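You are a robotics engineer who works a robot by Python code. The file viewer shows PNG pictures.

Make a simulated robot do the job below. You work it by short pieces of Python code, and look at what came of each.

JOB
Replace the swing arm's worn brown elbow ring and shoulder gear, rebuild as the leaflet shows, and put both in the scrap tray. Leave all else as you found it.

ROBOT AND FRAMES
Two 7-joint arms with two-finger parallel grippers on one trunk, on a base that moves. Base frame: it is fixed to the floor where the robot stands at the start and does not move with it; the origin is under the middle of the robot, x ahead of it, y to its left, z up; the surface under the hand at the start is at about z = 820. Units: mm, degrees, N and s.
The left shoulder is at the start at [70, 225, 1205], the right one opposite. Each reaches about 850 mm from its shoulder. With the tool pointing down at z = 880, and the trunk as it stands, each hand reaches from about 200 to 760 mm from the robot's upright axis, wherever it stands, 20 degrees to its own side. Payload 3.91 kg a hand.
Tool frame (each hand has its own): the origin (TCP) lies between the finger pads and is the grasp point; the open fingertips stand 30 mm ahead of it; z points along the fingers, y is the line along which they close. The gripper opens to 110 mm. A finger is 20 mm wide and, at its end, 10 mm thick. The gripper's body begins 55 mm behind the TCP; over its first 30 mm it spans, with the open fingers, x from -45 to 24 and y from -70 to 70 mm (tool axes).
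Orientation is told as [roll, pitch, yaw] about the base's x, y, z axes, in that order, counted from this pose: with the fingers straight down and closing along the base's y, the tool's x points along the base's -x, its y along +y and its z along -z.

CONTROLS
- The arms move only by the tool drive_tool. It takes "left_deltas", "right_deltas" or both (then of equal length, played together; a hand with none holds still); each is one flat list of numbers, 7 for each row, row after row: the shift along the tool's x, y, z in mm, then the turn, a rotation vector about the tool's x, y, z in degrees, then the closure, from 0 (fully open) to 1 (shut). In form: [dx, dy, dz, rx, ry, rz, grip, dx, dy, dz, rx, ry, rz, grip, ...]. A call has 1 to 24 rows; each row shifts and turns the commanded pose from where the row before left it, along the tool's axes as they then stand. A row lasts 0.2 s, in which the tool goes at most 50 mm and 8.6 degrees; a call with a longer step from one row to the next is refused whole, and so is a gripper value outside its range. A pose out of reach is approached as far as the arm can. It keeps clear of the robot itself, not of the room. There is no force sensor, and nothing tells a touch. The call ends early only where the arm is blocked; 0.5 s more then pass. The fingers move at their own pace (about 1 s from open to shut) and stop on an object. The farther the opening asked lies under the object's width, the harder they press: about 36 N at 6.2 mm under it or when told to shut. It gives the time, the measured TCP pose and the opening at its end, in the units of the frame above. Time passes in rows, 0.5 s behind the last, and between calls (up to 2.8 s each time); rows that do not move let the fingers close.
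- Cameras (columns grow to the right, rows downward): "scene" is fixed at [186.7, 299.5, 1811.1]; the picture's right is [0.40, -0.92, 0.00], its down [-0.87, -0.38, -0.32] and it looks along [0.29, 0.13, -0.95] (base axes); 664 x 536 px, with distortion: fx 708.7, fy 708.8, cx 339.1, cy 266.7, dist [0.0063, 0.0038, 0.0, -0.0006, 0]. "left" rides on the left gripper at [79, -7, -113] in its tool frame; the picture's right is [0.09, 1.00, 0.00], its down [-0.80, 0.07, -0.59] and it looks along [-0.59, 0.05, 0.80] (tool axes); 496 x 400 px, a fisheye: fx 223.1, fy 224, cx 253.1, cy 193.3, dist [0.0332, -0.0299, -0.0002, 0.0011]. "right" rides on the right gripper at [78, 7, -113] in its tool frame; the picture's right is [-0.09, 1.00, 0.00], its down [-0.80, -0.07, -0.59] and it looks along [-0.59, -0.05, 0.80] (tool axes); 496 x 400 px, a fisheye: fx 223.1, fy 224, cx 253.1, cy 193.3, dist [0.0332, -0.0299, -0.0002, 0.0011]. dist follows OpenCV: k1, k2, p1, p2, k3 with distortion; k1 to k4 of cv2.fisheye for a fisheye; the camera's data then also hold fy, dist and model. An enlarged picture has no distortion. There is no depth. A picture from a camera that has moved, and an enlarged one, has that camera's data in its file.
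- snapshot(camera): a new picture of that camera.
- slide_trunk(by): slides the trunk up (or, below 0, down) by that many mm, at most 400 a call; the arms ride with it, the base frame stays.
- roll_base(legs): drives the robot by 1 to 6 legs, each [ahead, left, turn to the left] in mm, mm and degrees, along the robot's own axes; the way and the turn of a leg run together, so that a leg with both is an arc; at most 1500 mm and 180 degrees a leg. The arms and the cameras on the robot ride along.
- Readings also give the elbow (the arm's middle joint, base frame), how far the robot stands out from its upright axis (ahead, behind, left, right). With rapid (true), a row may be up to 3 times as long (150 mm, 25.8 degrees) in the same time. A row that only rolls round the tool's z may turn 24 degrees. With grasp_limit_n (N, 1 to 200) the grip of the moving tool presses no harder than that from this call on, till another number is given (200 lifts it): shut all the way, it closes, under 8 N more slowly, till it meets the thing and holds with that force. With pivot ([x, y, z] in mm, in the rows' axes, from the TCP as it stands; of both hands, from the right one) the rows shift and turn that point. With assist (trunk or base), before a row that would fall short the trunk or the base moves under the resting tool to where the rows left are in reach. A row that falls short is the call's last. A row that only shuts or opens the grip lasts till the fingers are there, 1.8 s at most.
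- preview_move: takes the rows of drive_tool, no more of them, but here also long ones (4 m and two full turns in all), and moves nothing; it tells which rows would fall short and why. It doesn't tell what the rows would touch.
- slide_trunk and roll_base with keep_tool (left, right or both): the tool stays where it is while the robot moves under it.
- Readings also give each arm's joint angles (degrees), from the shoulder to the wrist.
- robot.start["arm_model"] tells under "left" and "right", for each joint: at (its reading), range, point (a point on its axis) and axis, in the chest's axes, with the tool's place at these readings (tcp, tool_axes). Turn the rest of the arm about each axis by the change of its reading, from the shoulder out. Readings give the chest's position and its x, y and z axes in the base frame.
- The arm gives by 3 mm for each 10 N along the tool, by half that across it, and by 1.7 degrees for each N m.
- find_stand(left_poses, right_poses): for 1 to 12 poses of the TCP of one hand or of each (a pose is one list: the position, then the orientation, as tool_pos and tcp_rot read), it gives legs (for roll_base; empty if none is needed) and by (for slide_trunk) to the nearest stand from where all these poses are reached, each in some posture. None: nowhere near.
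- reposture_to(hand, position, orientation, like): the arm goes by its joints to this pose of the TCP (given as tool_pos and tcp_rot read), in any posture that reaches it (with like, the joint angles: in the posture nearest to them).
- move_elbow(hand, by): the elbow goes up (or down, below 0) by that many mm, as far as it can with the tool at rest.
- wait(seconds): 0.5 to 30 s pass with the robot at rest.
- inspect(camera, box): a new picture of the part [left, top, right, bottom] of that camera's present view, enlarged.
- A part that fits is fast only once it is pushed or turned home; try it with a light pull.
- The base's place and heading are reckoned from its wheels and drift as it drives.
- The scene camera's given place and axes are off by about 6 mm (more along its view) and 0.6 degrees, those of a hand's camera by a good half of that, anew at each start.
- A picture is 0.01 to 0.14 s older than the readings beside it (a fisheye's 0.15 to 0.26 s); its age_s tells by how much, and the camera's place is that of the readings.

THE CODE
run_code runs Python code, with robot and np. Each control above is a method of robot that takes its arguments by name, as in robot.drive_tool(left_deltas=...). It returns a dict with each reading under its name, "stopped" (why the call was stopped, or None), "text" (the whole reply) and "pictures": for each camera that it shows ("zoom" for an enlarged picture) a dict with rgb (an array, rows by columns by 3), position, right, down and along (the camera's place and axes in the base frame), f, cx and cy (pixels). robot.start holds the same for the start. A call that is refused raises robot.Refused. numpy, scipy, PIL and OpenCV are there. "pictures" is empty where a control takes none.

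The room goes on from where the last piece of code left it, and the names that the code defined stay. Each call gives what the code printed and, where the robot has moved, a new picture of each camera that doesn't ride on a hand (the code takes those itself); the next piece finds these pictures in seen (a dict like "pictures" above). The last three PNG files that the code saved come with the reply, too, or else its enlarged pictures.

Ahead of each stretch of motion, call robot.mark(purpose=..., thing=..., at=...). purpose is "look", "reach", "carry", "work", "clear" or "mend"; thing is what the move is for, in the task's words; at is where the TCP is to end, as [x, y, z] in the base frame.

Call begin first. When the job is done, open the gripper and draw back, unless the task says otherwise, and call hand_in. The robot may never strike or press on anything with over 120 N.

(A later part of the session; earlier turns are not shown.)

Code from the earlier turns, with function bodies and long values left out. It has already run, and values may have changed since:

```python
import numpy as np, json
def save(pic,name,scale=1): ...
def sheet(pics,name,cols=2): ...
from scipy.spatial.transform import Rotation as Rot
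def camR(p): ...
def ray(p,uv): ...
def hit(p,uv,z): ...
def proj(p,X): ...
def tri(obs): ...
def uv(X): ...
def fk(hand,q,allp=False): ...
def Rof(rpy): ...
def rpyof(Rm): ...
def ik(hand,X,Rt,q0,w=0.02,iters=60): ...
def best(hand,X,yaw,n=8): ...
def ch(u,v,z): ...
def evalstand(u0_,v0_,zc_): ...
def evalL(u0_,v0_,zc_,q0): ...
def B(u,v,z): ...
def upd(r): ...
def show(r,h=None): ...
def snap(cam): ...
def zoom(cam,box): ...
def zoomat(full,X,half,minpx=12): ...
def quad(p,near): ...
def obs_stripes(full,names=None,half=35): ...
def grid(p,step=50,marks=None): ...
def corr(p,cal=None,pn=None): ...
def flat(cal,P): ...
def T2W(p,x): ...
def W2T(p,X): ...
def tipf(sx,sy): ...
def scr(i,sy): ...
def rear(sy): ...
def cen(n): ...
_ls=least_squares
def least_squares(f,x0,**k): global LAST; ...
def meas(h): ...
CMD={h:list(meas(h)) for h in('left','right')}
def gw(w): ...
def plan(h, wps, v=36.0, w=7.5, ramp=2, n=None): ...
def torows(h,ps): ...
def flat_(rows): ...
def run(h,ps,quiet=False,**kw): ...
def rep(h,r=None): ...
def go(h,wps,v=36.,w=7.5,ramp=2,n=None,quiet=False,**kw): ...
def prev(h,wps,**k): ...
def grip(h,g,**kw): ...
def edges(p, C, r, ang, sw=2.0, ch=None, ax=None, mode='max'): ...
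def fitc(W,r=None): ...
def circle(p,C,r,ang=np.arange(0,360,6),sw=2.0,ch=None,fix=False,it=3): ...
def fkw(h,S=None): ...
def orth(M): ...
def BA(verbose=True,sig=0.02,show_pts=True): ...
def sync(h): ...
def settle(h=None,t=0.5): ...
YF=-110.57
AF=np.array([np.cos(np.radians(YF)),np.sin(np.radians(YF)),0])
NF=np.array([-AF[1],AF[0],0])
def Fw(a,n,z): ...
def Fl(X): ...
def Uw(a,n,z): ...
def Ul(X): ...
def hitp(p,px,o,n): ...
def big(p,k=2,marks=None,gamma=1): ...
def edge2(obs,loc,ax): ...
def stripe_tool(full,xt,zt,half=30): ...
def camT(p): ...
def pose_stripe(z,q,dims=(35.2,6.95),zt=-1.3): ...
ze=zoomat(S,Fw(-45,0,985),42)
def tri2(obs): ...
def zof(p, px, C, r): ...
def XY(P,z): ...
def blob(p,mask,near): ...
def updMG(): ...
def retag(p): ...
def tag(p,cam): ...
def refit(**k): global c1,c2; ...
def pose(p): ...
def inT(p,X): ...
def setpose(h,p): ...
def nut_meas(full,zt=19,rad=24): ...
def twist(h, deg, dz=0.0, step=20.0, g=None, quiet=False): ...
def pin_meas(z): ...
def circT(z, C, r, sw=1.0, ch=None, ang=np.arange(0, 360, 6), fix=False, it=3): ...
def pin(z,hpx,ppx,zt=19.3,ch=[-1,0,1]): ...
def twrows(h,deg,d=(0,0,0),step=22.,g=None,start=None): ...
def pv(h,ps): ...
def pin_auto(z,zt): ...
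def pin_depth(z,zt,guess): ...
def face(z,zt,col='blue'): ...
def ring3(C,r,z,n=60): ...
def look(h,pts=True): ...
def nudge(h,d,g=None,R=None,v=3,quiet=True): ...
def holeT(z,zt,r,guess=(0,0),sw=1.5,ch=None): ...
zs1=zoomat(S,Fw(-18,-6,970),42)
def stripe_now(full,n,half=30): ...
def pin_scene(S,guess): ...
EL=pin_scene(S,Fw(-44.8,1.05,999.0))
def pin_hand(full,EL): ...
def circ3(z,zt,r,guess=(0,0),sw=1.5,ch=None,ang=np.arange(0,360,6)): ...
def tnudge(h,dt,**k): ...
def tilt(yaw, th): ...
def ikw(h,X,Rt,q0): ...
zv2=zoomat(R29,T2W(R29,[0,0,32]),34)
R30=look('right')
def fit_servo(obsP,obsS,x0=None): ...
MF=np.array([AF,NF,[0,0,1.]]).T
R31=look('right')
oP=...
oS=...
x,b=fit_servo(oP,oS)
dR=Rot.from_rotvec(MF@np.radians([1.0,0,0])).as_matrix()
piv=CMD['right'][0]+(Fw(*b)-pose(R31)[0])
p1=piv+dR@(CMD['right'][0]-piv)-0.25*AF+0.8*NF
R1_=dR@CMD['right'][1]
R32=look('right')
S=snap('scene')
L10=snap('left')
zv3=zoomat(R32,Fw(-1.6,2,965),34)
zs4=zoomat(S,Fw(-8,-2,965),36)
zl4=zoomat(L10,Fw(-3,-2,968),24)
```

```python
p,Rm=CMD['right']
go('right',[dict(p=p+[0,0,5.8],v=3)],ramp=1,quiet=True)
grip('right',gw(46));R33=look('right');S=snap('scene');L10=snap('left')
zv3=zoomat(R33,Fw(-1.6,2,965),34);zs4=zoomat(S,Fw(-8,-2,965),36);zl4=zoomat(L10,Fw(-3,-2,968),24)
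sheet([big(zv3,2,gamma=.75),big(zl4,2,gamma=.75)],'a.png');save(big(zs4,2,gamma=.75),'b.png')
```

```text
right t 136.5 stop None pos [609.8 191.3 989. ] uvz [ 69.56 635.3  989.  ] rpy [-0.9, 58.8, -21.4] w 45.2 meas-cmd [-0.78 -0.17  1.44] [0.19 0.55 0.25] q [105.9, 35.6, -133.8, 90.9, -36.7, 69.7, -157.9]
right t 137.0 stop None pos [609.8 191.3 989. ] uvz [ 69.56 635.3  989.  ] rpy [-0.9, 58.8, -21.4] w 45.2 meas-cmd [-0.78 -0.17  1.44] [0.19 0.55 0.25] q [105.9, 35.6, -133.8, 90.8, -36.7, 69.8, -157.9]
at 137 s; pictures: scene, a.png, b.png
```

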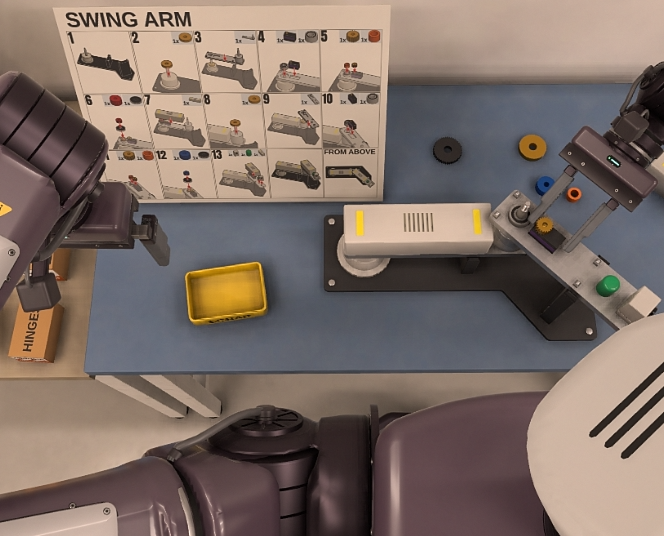

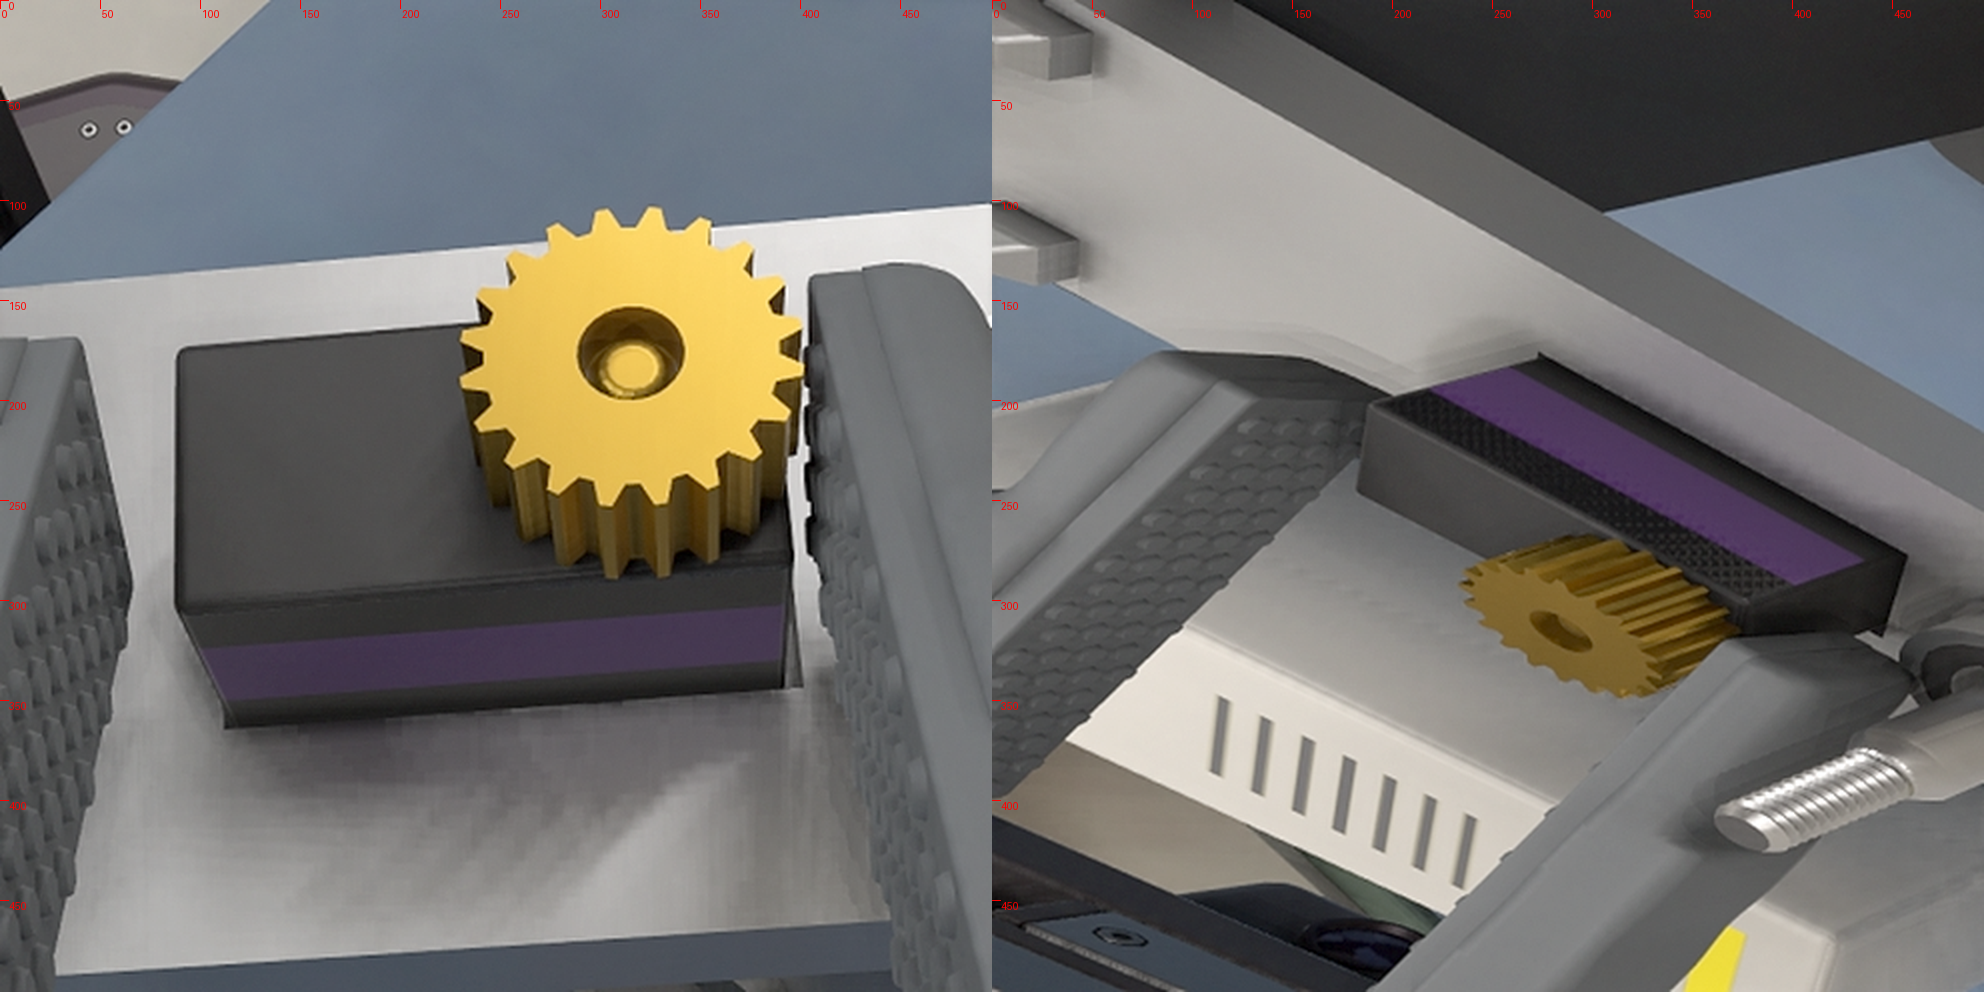

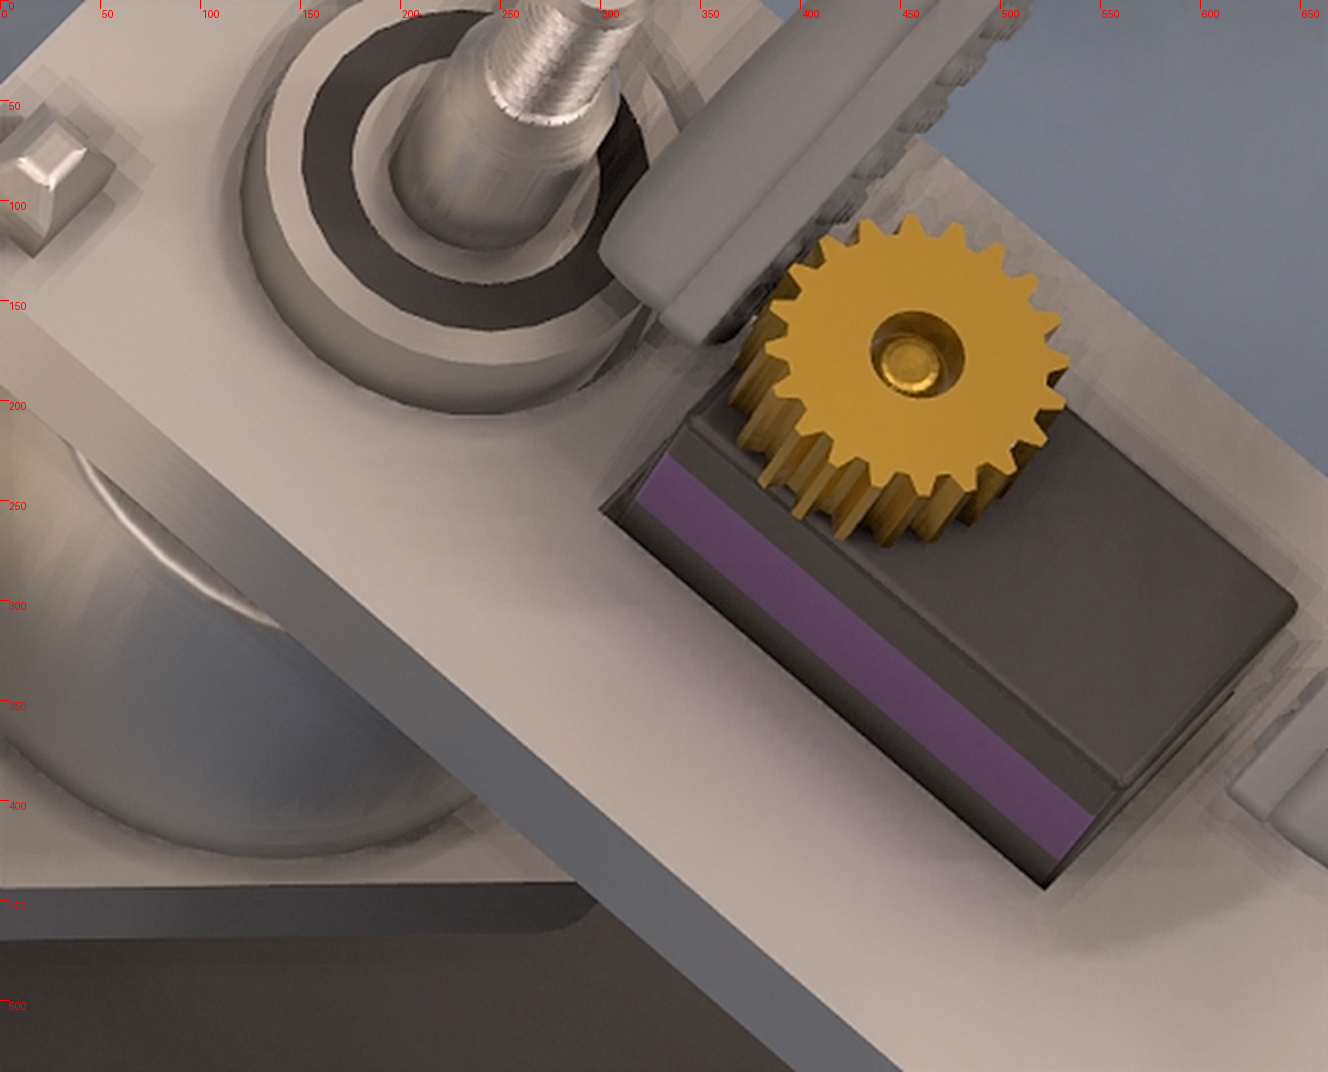

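```python
setpose('right',R33);p,Rm=CMD['right']
T=Fw(0,0.8,991.5)
robot.mark(purpose='mend',thing='press the forearm servo home',at=T.round().tolist())
wp=[dict(p=p-32*Rm[:,2]+[0,0,4]+0.8*AF,v=14,r=10),dict(p=Fw(2,45,1050),R=tilt(YF+55,-28),r=25,g=gw(40)),dict(p=Fw(0,1,1048),yaw=YF,r=8,g=gw(36)),dict(p=T+[0,0,26],v=14)]
ps=plan('right',wp);pv('right',ps)
def tips(ps): 
    for p,R_,g in ps:
        w=(1-g)*55;c=np.array([Fl(p+R_@[x,s*(w+y),30]) for s in(1,-1) for x in(-10,10) for y in(0,10)]);print(Fl(p).round(0),'lowest',c[:,2].min().round(0),'a',c[:,0].min().round(0),c[:,0].max().round(0),'n',c[:,1].min().round(0),c[:,1].max().round(0))
tips(ps)
```

```text
every row is in reach
[ -1.  27. 991.] lowest 966.0 a -34.0 32.0 n -4.0 6.0
[ -1.  35. 997.] lowest 972.0 a -34.0 32.0 n 4.0 15.0
[  -0.   46. 1005.] lowest 981.0 a -33.0 33.0 n 15.0 25.0
[  -0.   50. 1013.] lowest 987.0 a -34.0 33.0 n 18.0 32.0
[   0.   50. 1020.] lowest 990.0 a -34.0 33.0 n 16.0 36.0
[   1.   49. 1026.] lowest 993.0 a -34.0 33.0 n 14.0 40.0
[   1.   48. 1033.] lowest 997.0 a -33.0 33.0 n 12.0 44.0
[   1.   46. 1038.] lowest 1001.0 a -32.0 32.0 n 9.0 47.0
[   1.   43. 1042.] lowest 1004.0 a -30.0 32.0 n 6.0 48.0
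[   1.   39. 1045.] lowest 1007.0 a -29.0 31.0 n 2.0 49.0
[   1.   36. 1047.] lowest 1009.0 a -28.0 29.0 n -2.0 49.0
[   1.   31. 1048.] lowest 1011.0 a -26.0 26.0 n -6.0 49.0
[   1.   27. 1049.] lowest 1012.0 a -25.0 24.0 n -11.0 47.0
[   1.   22. 1049.] lowest 1013.0 a -22.0 21.0 n -15.0 45.0
[   1.   16. 1049.] lowest 1014.0 a -20.0 18.0 n -19.0 41.0
[   0.   11. 1048.] lowest 1015.0 a -17.0 15.0 n -22.0 38.0
[   0.    6. 1048.] lowest 1016.0 a -13.0 12.0 n -24.0 34.0
[   0.    2. 1045.] lowest 1015.0 a -10.0 10.0 n -26.0 30.0
[  -0.    1. 1031.] lowest 1001.0 a -10.0 10.0 n -27.0 29.0
[  -0.    1. 1021.] lowest 991.0 a -10.0 10.0 n -27.0 29.0
[  -0.    1. 1018.] lowest 988.0 a -10.0 10.0 n -27.0 29.0
at 137 s; pictures: scene
```

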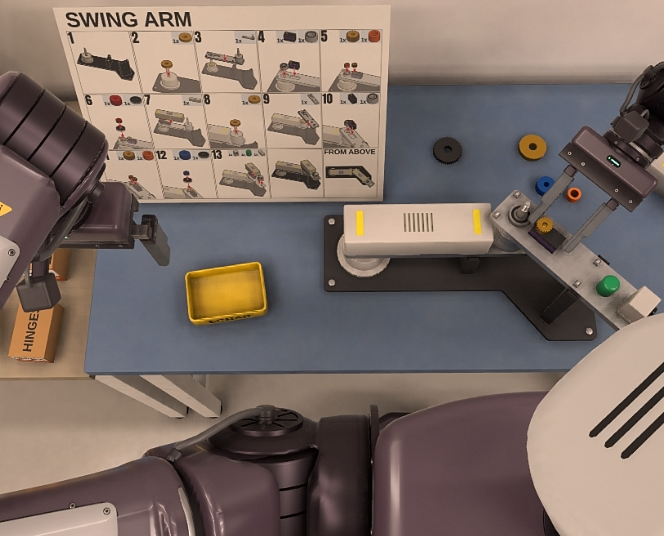

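```python
wp[-1]=dict(p=T+[0,0,1],v=14)
go('right',wp);R34=look('right');S=snap('scene');L10=snap('left')
zv4=zoomat(R34,Fw(-22,0,968),42);zs5=zoomat(S,Fw(-28,0,965),36);zl5=zoomat(L10,Fw(-25,-2,965),26)
print(Fl(pose(R34)[0]),rpyof(pose(R34)[1]))
sheet([big(zv4,2,gamma=.75),big(zl5,2,gamma=.75)],'a.png');save(big(zs5,2,gamma=.75),'b.png')
```

```text
right t 142.0 stop None pos [588.4 200.1 990.1] uvz [ 52.91 619.24 990.1 ] rpy [0.5, 0.0, -110.6] w 36.0 meas-cmd [ 0.52  1.44 -2.4 ] [-0.18 -0.47 -0.03] q [117.1, 26.9, -119.7, 119.3, -64.4, 12.5, -47.2]
right t 142.5 stop None pos [588.3 200.1 990.2] uvz [ 52.87 619.14 990.2 ] rpy [0.5, 0.0, -110.6] w 36.0 meas-cmd [ 0.42  1.44 -2.3 ] [-0.18 -0.47 -0.03] q [117.1, 26.9, -119.7, 119.3, -64.4, 12.6, -47.2]
[ -1.93   0.09 990.66] [   0.51   -0.02 -110.56]
at 143 s; pictures: scene, a.png, b.png
```

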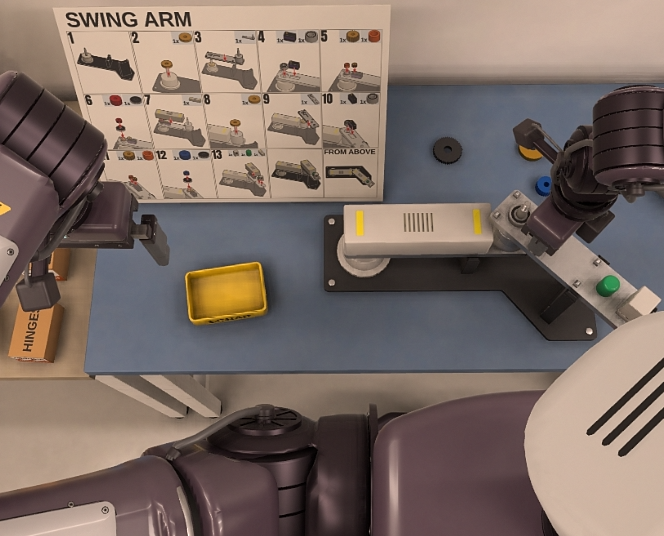

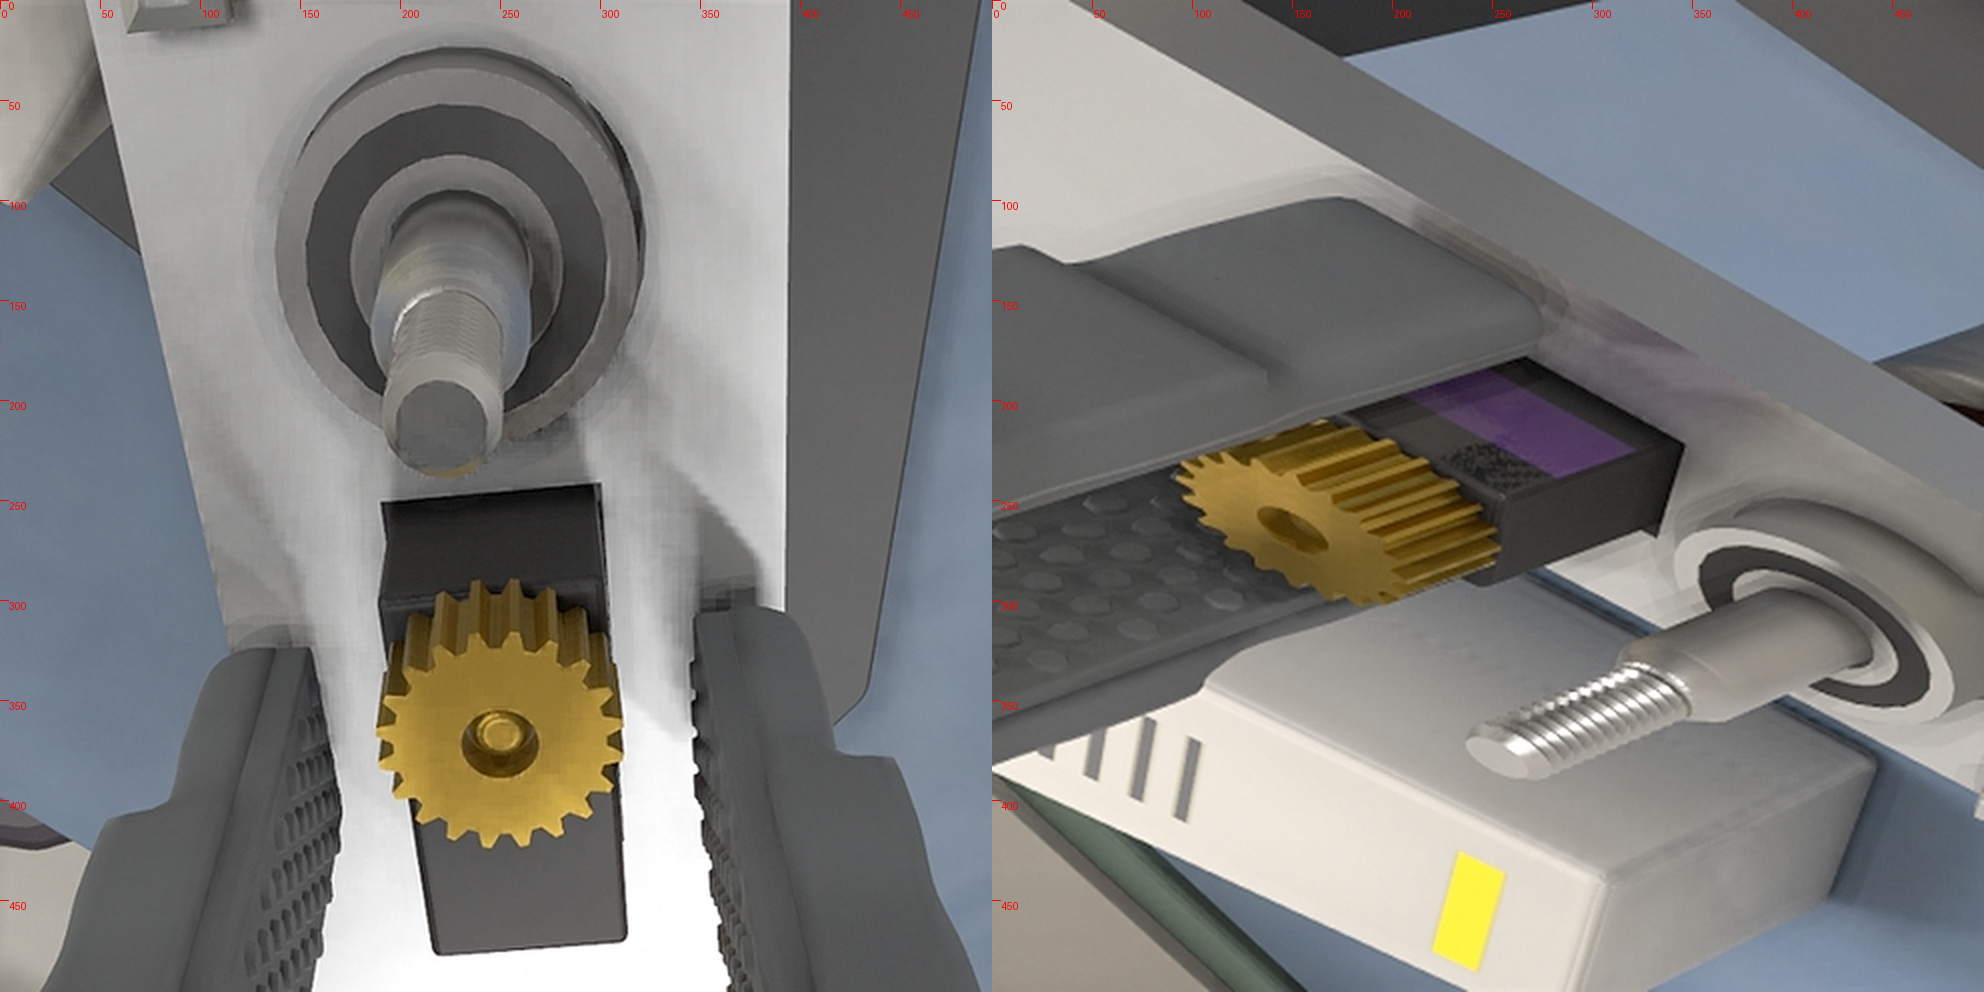

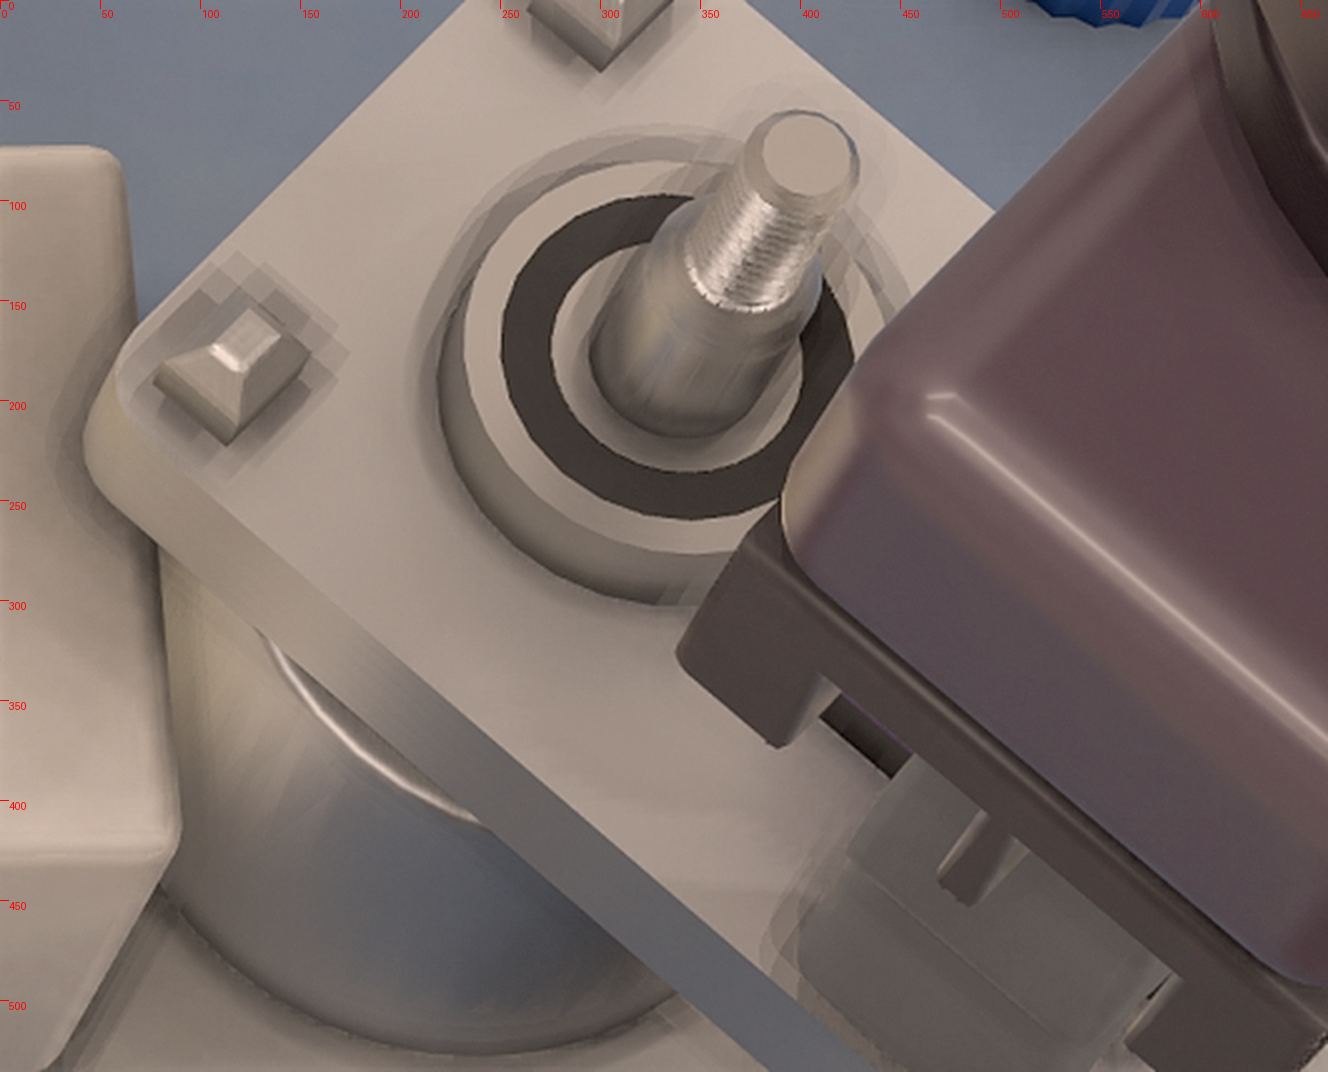

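```python
ELn=pin_scene(S,EL)
X,e=tri2([(zv4,(250.5,372)),(zl5,(150.5,265))]);print('pinion top',Fl(X),e)
X,e=tri2([(zv4,(220.5,211)),(zl5,(251,377))]);print('pin top',Fl(X),e)
def ringpts(p,C,r,ang): 
    C1,r1,e,px=circle(p,C,r,ang=ang,sw=1.2,ch=[1,1,1],it=3);return C1,r1,e,px
a1=ringpts(zs5,XY(ELn,963.3),12.6,np.r_[np.arange(100,250,4),np.arange(40,100,4)]);a2=ringpts(zv4,XY(ELn,963.3),12.6,np.arange(-75,215,4))
print(Fl(a1[0]),a1[1:3],Fl(a2[0]),a2[1:3])
def fit3(obs,C,r):
    def res(x):
        nrm=np.array([x[3],x[4],1.]);nrm/=np.linalg.norm(nrm);o=[]
        for p,px in obs: W=hitp(p,px,x[:3],nrm);o+=list(np.linalg.norm(W-x[:3],axis=1)-x[5])
        return np.array(o)
    s=_ls(res,np.r_[C,0,0,r],loss='cauchy',f_scale=.1);x=s.x;return Fl(x[:3]),np.degrees([np.r_[x[3:5],0]@AF,np.r_[x[3:5],0]@NF]),x[5],np.median(np.abs(s.fun))
print(fit3([(zs5,a1[3]),(zv4,a2[3])],XY(ELn,963.3),12.6))
a0=ringpts(zs1,XY(EL,963),12.6,np.arange(110,250,4));print('before (scene)',Fl(a0[0]),a0[1:3],Fl(EL))
print('pocket rear corners',Fl(hit(corr(zv4),[(190.5,251),(300.5,241.5)],955.5)),'servo top front',Fl(hit(corr(zv4),[(216,478),(314,470.5)],974.5)))
```

```text
pin [603.89 240.76 999.  ] [-45.05   1.   999.  ] 2.96 0.014
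pinion top [-13.66   0.8  986.11] [0.08 0.08]
pin top [ -45.83    0.33 1000.46] [0.07 0.07]
[-45.47   0.85 963.3 ] (np.float64(12.392364307550372), np.float64(0.02373129890940362)) [-45.81   0.18 963.3 ] (np.float64(12.455680490690565), np.float64(0.027231955725429913))
(array([-45.72,   0.31, 963.38]), array([1.39, 4.73]), np.float64(12.436213181440957), np.float64(0.08847735019208969))
before (scene) [-44.82   1.29 963.  ] (np.float64(12.419753029611744), np.float64(0.028671492543985266)) [-44.92   1.13 999.  ]
pocket rear corners [[-23.42  -9.94 955.5 ]
 [-23.29  11.15 955.5 ]] servo top front [[ 17.07  -9.44 974.5 ]
 [ 17.1   10.4  974.5 ]]
at 143 s; pictures: 411_zoom.png
```

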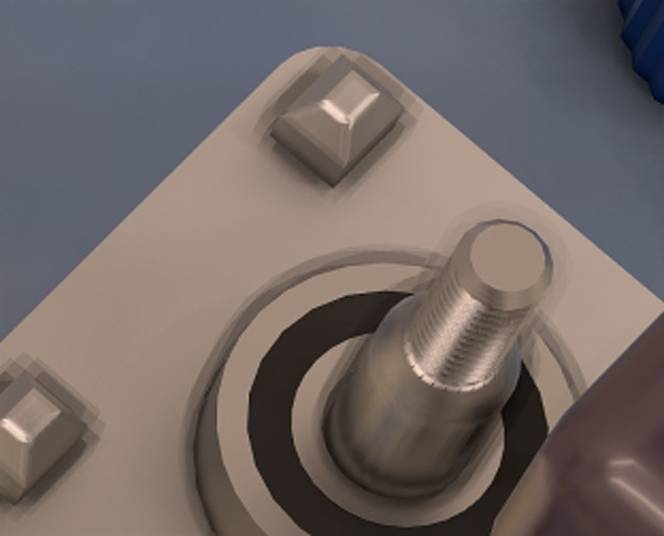

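```python
setpose('right',R34);p=CMD['right'][0].copy()
go('right',[dict(p=p+0.4*NF+[0,0,.5],yaw=YF,g=gw(28))],ramp=1,quiet=True);grip('right',1.0)
p=CMD['right'][0].copy()
go('right',[dict(p=p-[0,0,6],v=2)],ramp=1);R35=look('right');L10=snap('left');zl6=zoomat(L10,Fw(-25,-2,965),26);zv5=zoomat(R35,Fw(-22,0,968),42)
go('right',[dict(p=p+[0,0,2.5],v=2.5)],ramp=1);R36=look('right');L10=snap('left');zl7=zoomat(L10,Fw(-25,-2,965),26);zv6=zoomat(R36,Fw(-22,0,968),42)
sheet([big(zl6,1.5,gamma=.75),big(zl7,1.5,gamma=.75),big(zv5,1.5,gamma=.75),big(zv6,1.5,gamma=.75)],'a.png')
```

```text
right t 143.8 stop None pos [588.2 201.  992.7] uvz [ 52.01 619.41 992.7 ] rpy [-0.2, -0.2, -110.6] w 18.9 meas-cmd [-0.06  0.43  1.54] [-0.12  0.26 -0.03] q [117.1, 27.3, -119.6, 119.0, -64.3, 13.3, -47.8]
right t 145.1 stop None pos [588.2 201.2 992.2] uvz [ 51.82 619.49 992.2 ] rpy [-0.1, -0.1, -110.6] w 18.9 meas-cmd [-0.06  0.63  7.04] [-0.06  0.13 -0.03] q [116.8, 27.1, -119.7, 118.6, -64.3, 13.2, -48.0]
right t 145.6 stop None pos [588.2 201.3 992.2] uvz [ 51.73 619.53 992.2 ] rpy [-0.1, -0.1, -110.6] w 18.9 meas-cmd [-0.06  0.73  7.04] [-0.06  0.13 -0.03] q [116.8, 27.1, -119.7, 118.5, -64.3, 13.2, -48.0]
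right t 146.9 stop None pos [588.6 199.9 993.8] uvz [ 53.18 619.34 993.8 ] rpy [-0.2, -0.1, -110.6] w 18.9 meas-cmd [ 0.34 -0.67  0.14] [-0.02  0.22 -0.03] q [117.2, 27.4, -119.3, 118.9, -64.6, 13.6, -47.9]
right t 147.4 stop None pos [588.7 199.8 993.5] uvz [ 53.31 619.39 993.5 ] rpy [-0.2, -0.2, -110.6] w 18.9 meas-cmd [ 0.44 -0.77 -0.16] [-0.12  0.26 -0.03] q [117.2, 27.4, -119.3, 118.9, -64.6, 13.6, -47.9]
at 147 s; pictures: scene, a.png
```

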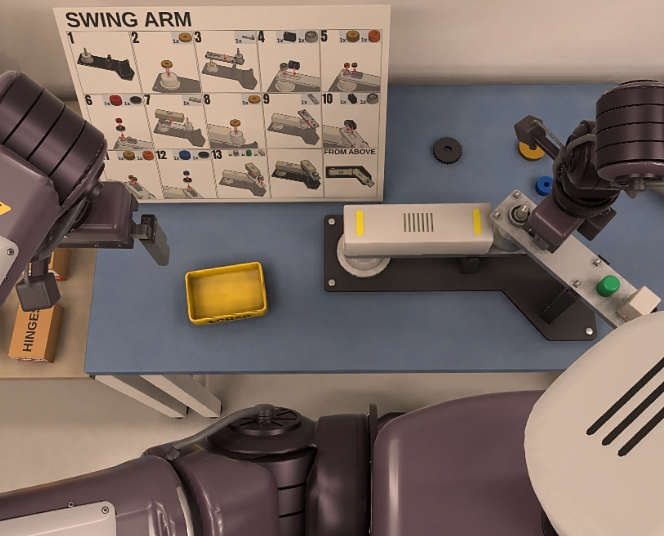

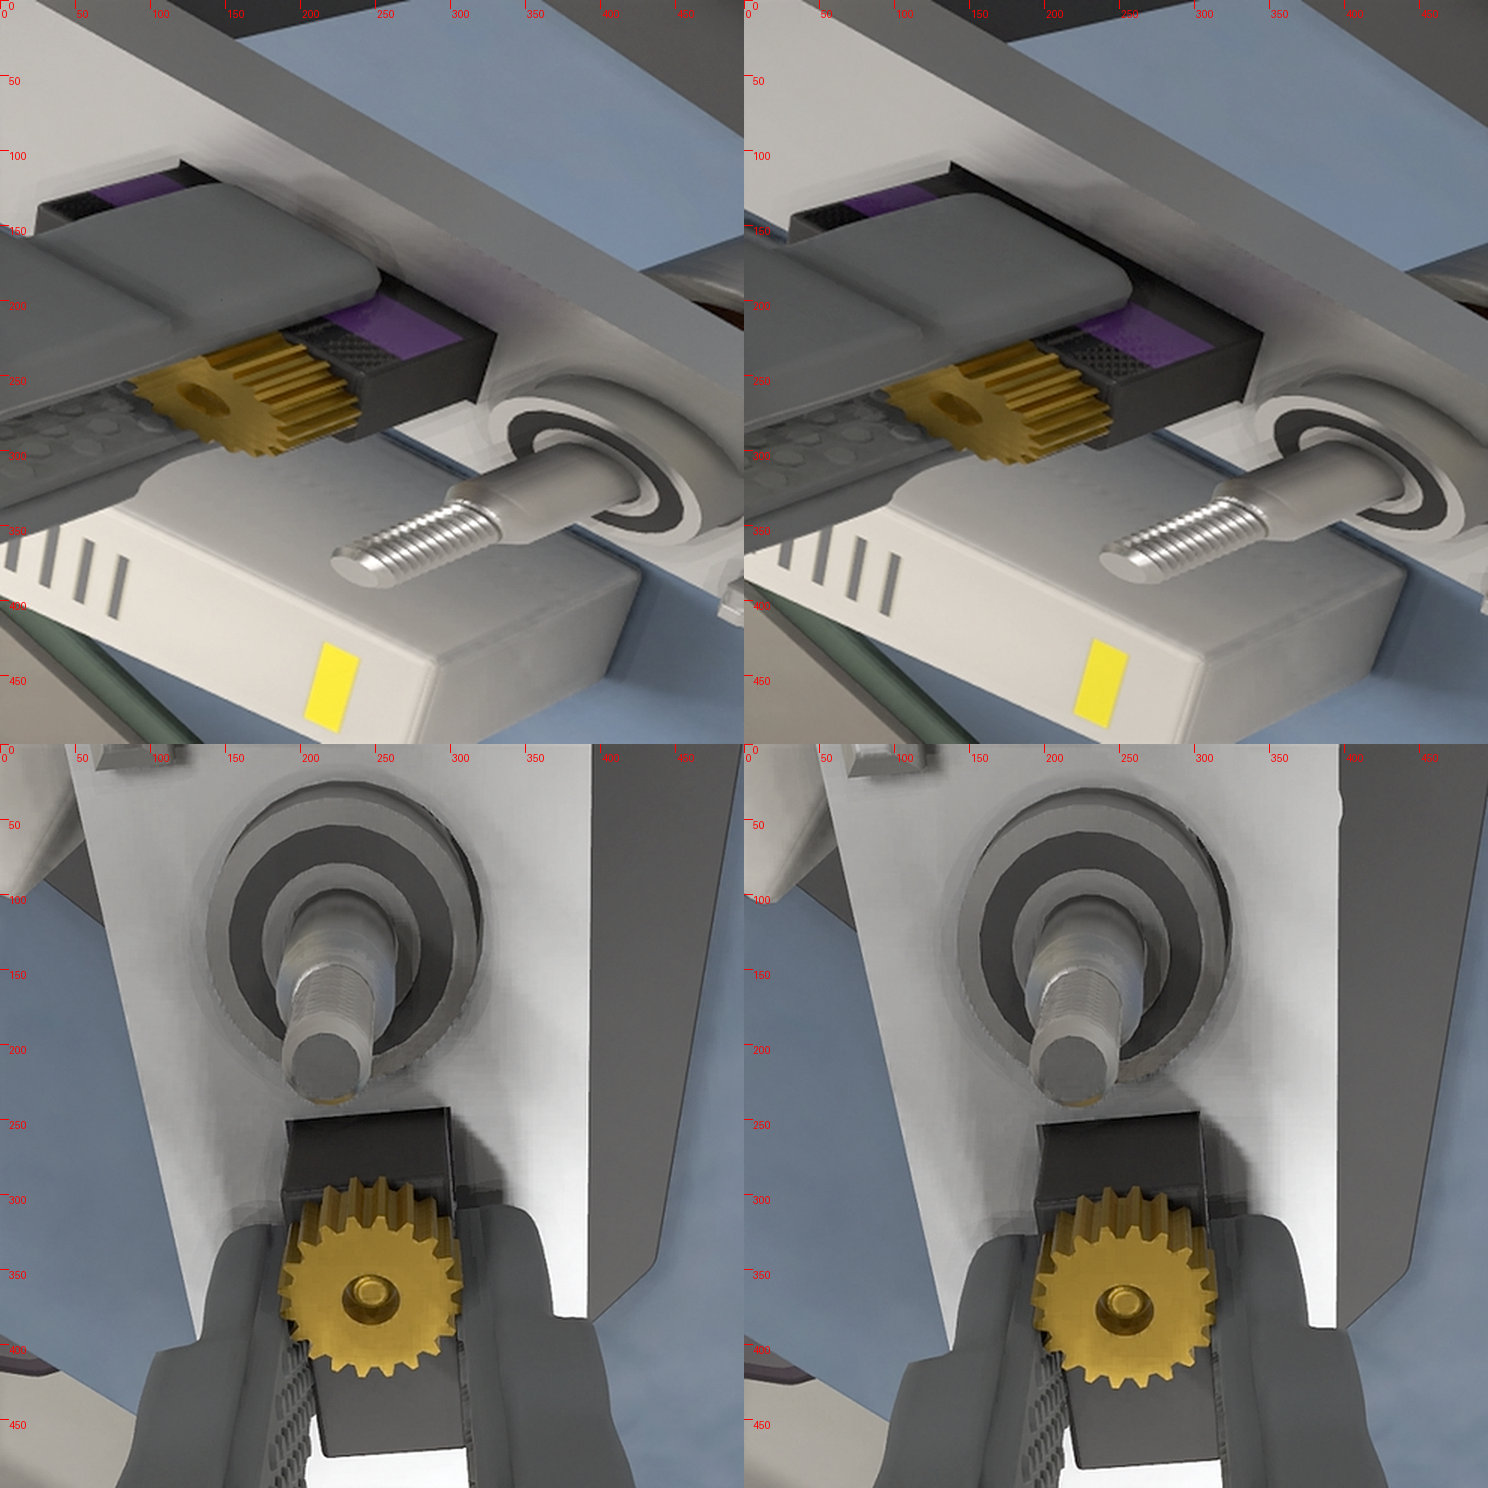

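```python
go('right',[dict(p=p+[0,0,12],v=5)],ramp=1,quiet=True)
go('right',[dict(p=p+[0,0,0],v=3),dict(p=p-[0,0,10],v=2.5)],ramp=1);R35=look('right');L10=snap('left');zl6=zoomat(L10,Fw(-25,-2,965),26);zv5=zoomat(R35,Fw(-22,0,968),42)
go('right',[dict(p=p+[0,0,2.5],v=3.5)],ramp=1);R36=look('right');L10=snap('left');zl7=zoomat(L10,Fw(-25,-2,965),26);zv6=zoomat(R36,Fw(-22,0,968),42)
sheet([big(zl6,1.5,gamma=.75),big(zl7,1.5,gamma=.75),big(zv5,1.5,gamma=.75),big(zv6,1.5,gamma=.75)],'a.png')
```

```text
right t 150.5 stop None pos [587.  199.8 991.2] uvz [ 52.62 617.83 991.2 ] rpy [0.0, -0.3, -110.6] w 18.9 meas-cmd [-1.26 -0.77 10.04] [-0.28  0.11 -0.03] q [116.4, 27.1, -119.3, 118.3, -64.7, 13.0, -48.2]
right t 151.0 stop None pos [587.1 200.  991.2] uvz [ 52.48 618.   991.2 ] rpy [0.0, -0.3, -110.6] w 18.9 meas-cmd [-1.16 -0.57 10.04] [-0.28  0.11 -0.03] q [116.4, 27.1, -119.3, 118.4, -64.7, 13.1, -48.1]
right t 152.4 stop None pos [588.8 200.5 993.6] uvz [ 52.71 619.76 993.6 ] rpy [-0.2, -0.2, -110.5] w 18.9 meas-cmd [ 0.54 -0.07 -0.06] [-0.12  0.26  0.07] q [118.0, 27.1, -119.9, 119.1, -64.0, 14.1, -47.6]
right t 152.9 stop None pos [589.1 200.5 993.5] uvz [ 52.83 620.04 993.5 ] rpy [-0.2, -0.3, -110.5] w 18.9 meas-cmd [ 0.84 -0.07 -0.16] [-0.21  0.29  0.07] q [117.9, 27.1, -119.9, 119.1, -64.0, 14.1, -47.6]
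at 153 s; pictures: scene, a.png
```

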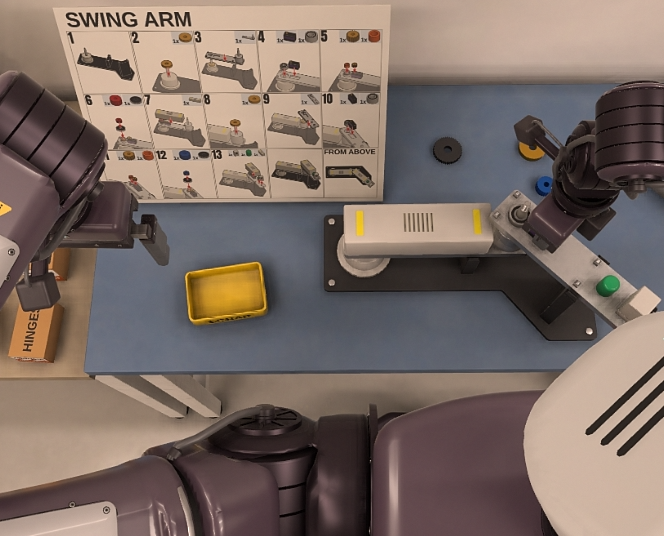

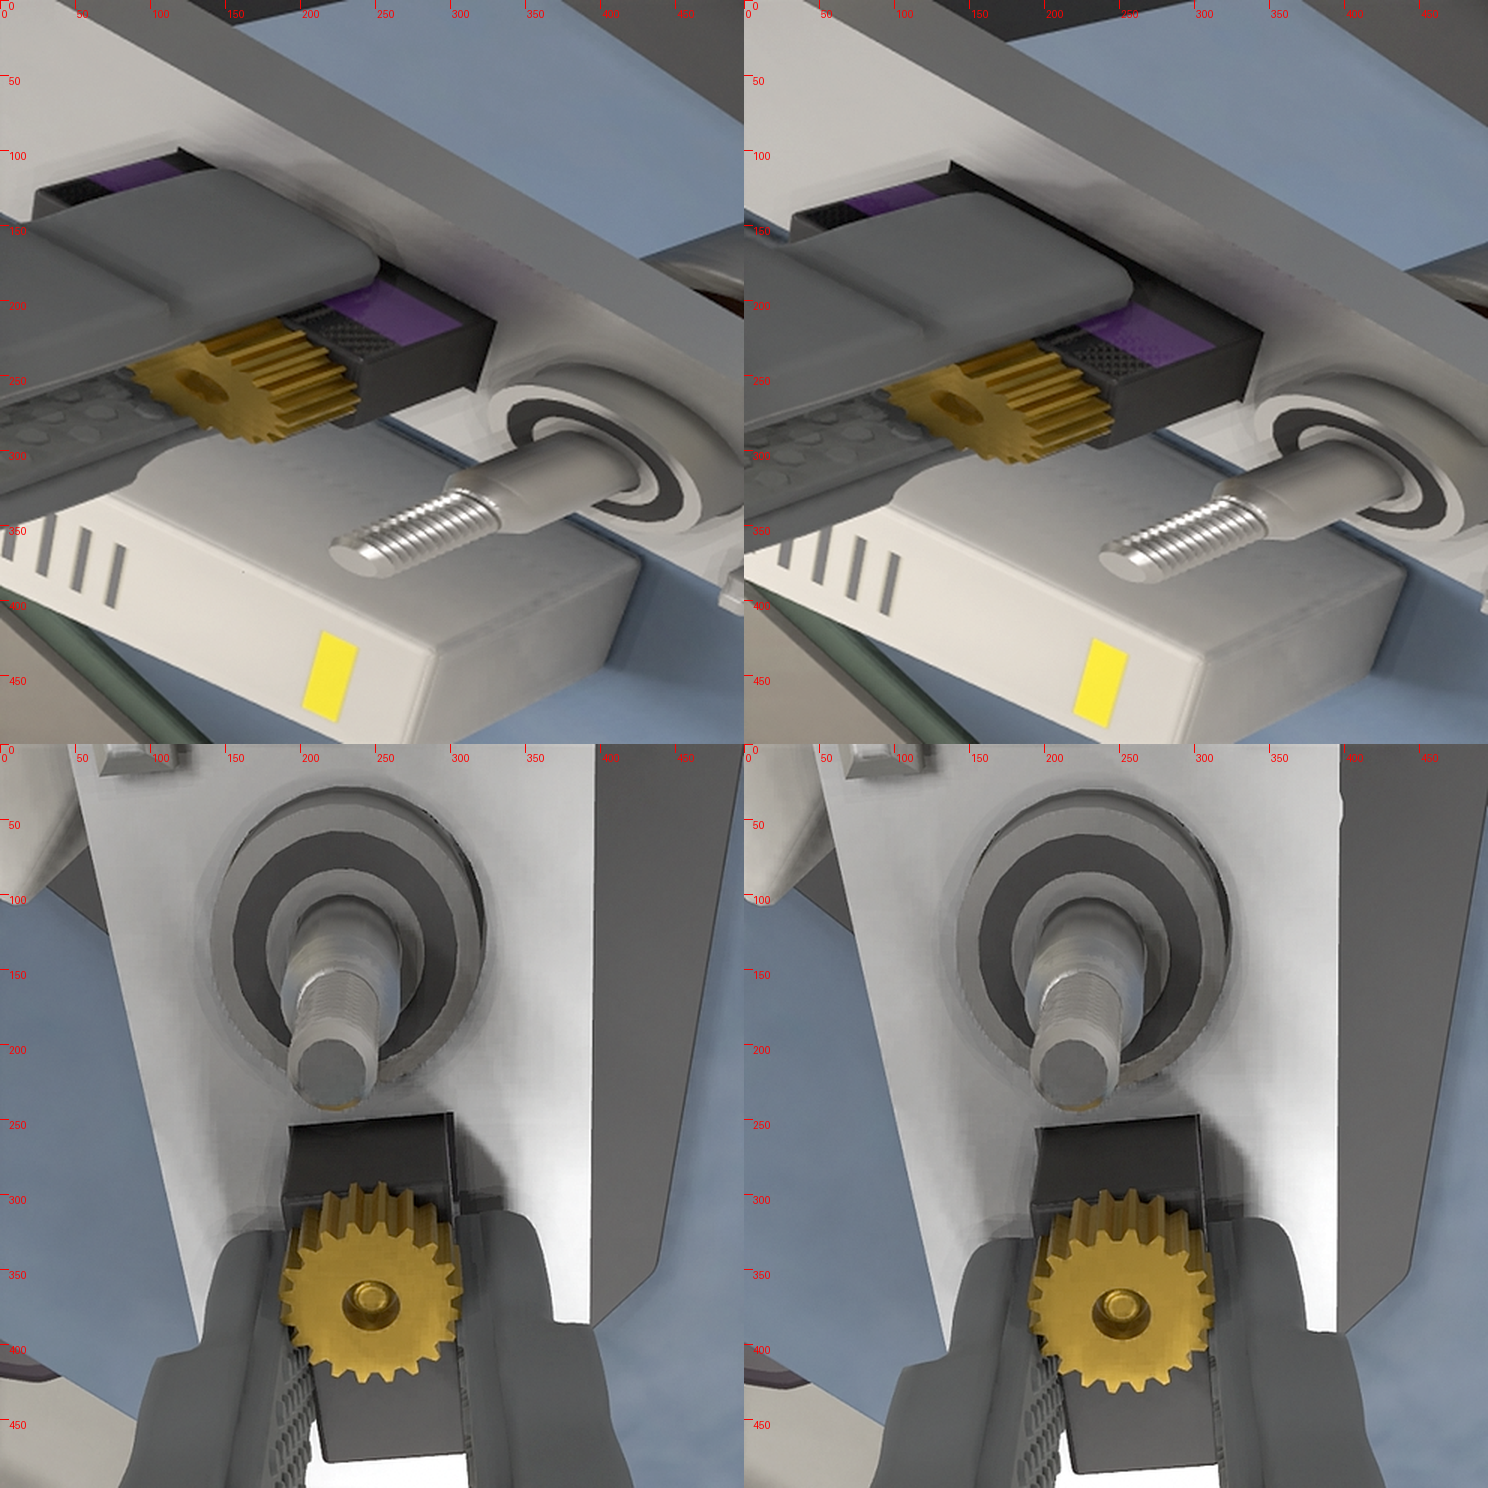

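```python
go('right',[dict(p=p-[0,0,1.2],v=3)],ramp=1,quiet=True);grip('right',gw(36),quiet=True)
off=pose(R36)[0]-(p+[0,0,2.5]);print('arm offset',off)
T=XY(ELn,998)-off
robot.mark(purpose='mend',thing='press the elbow bearing flat',at=XY(ELn,993).round().tolist())
go('right',[dict(p=p+[0,0,7],r=4,v=5),dict(p=T,v=14)],quiet=True)
go('right',[dict(p=T,g=gw(17))],quiet=True);grip('right',gw(17),quiet=True)
R37=look('right');zb0=zoomat(R37,XY(ELn,972),30);L10=snap('left');zlb0=zoomat(L10,Fw(-35,-2,965),26)
C,r,e,px=circT(zb0,[0,0,-1],3,1.5,ch=[-1,0,0]);print(C,r,e)
sheet([big(zb0,1.5,px,gamma=.75),big(zlb0,1.5,gamma=.75)],'a.png')
```

```text
arm offset [ 0.15 -0.46  0.12]
right t 158.1 stop None pos [603.4 240.  997.7] uvz [ 22.39 648.99 997.7 ] rpy [0.3, -0.1, -110.5] w 16.8 meas-cmd [-0.34 -1.22 -0.18] [-0.2  -0.25  0.07] q [116.4, 20.5, -118.2, 110.2, -64.5, 16.7, -48.9]
[ 0.31 -0.35 -1.  ] 3.914932689899788 0.044354604330230085
at 158 s; pictures: scene, a.png
```

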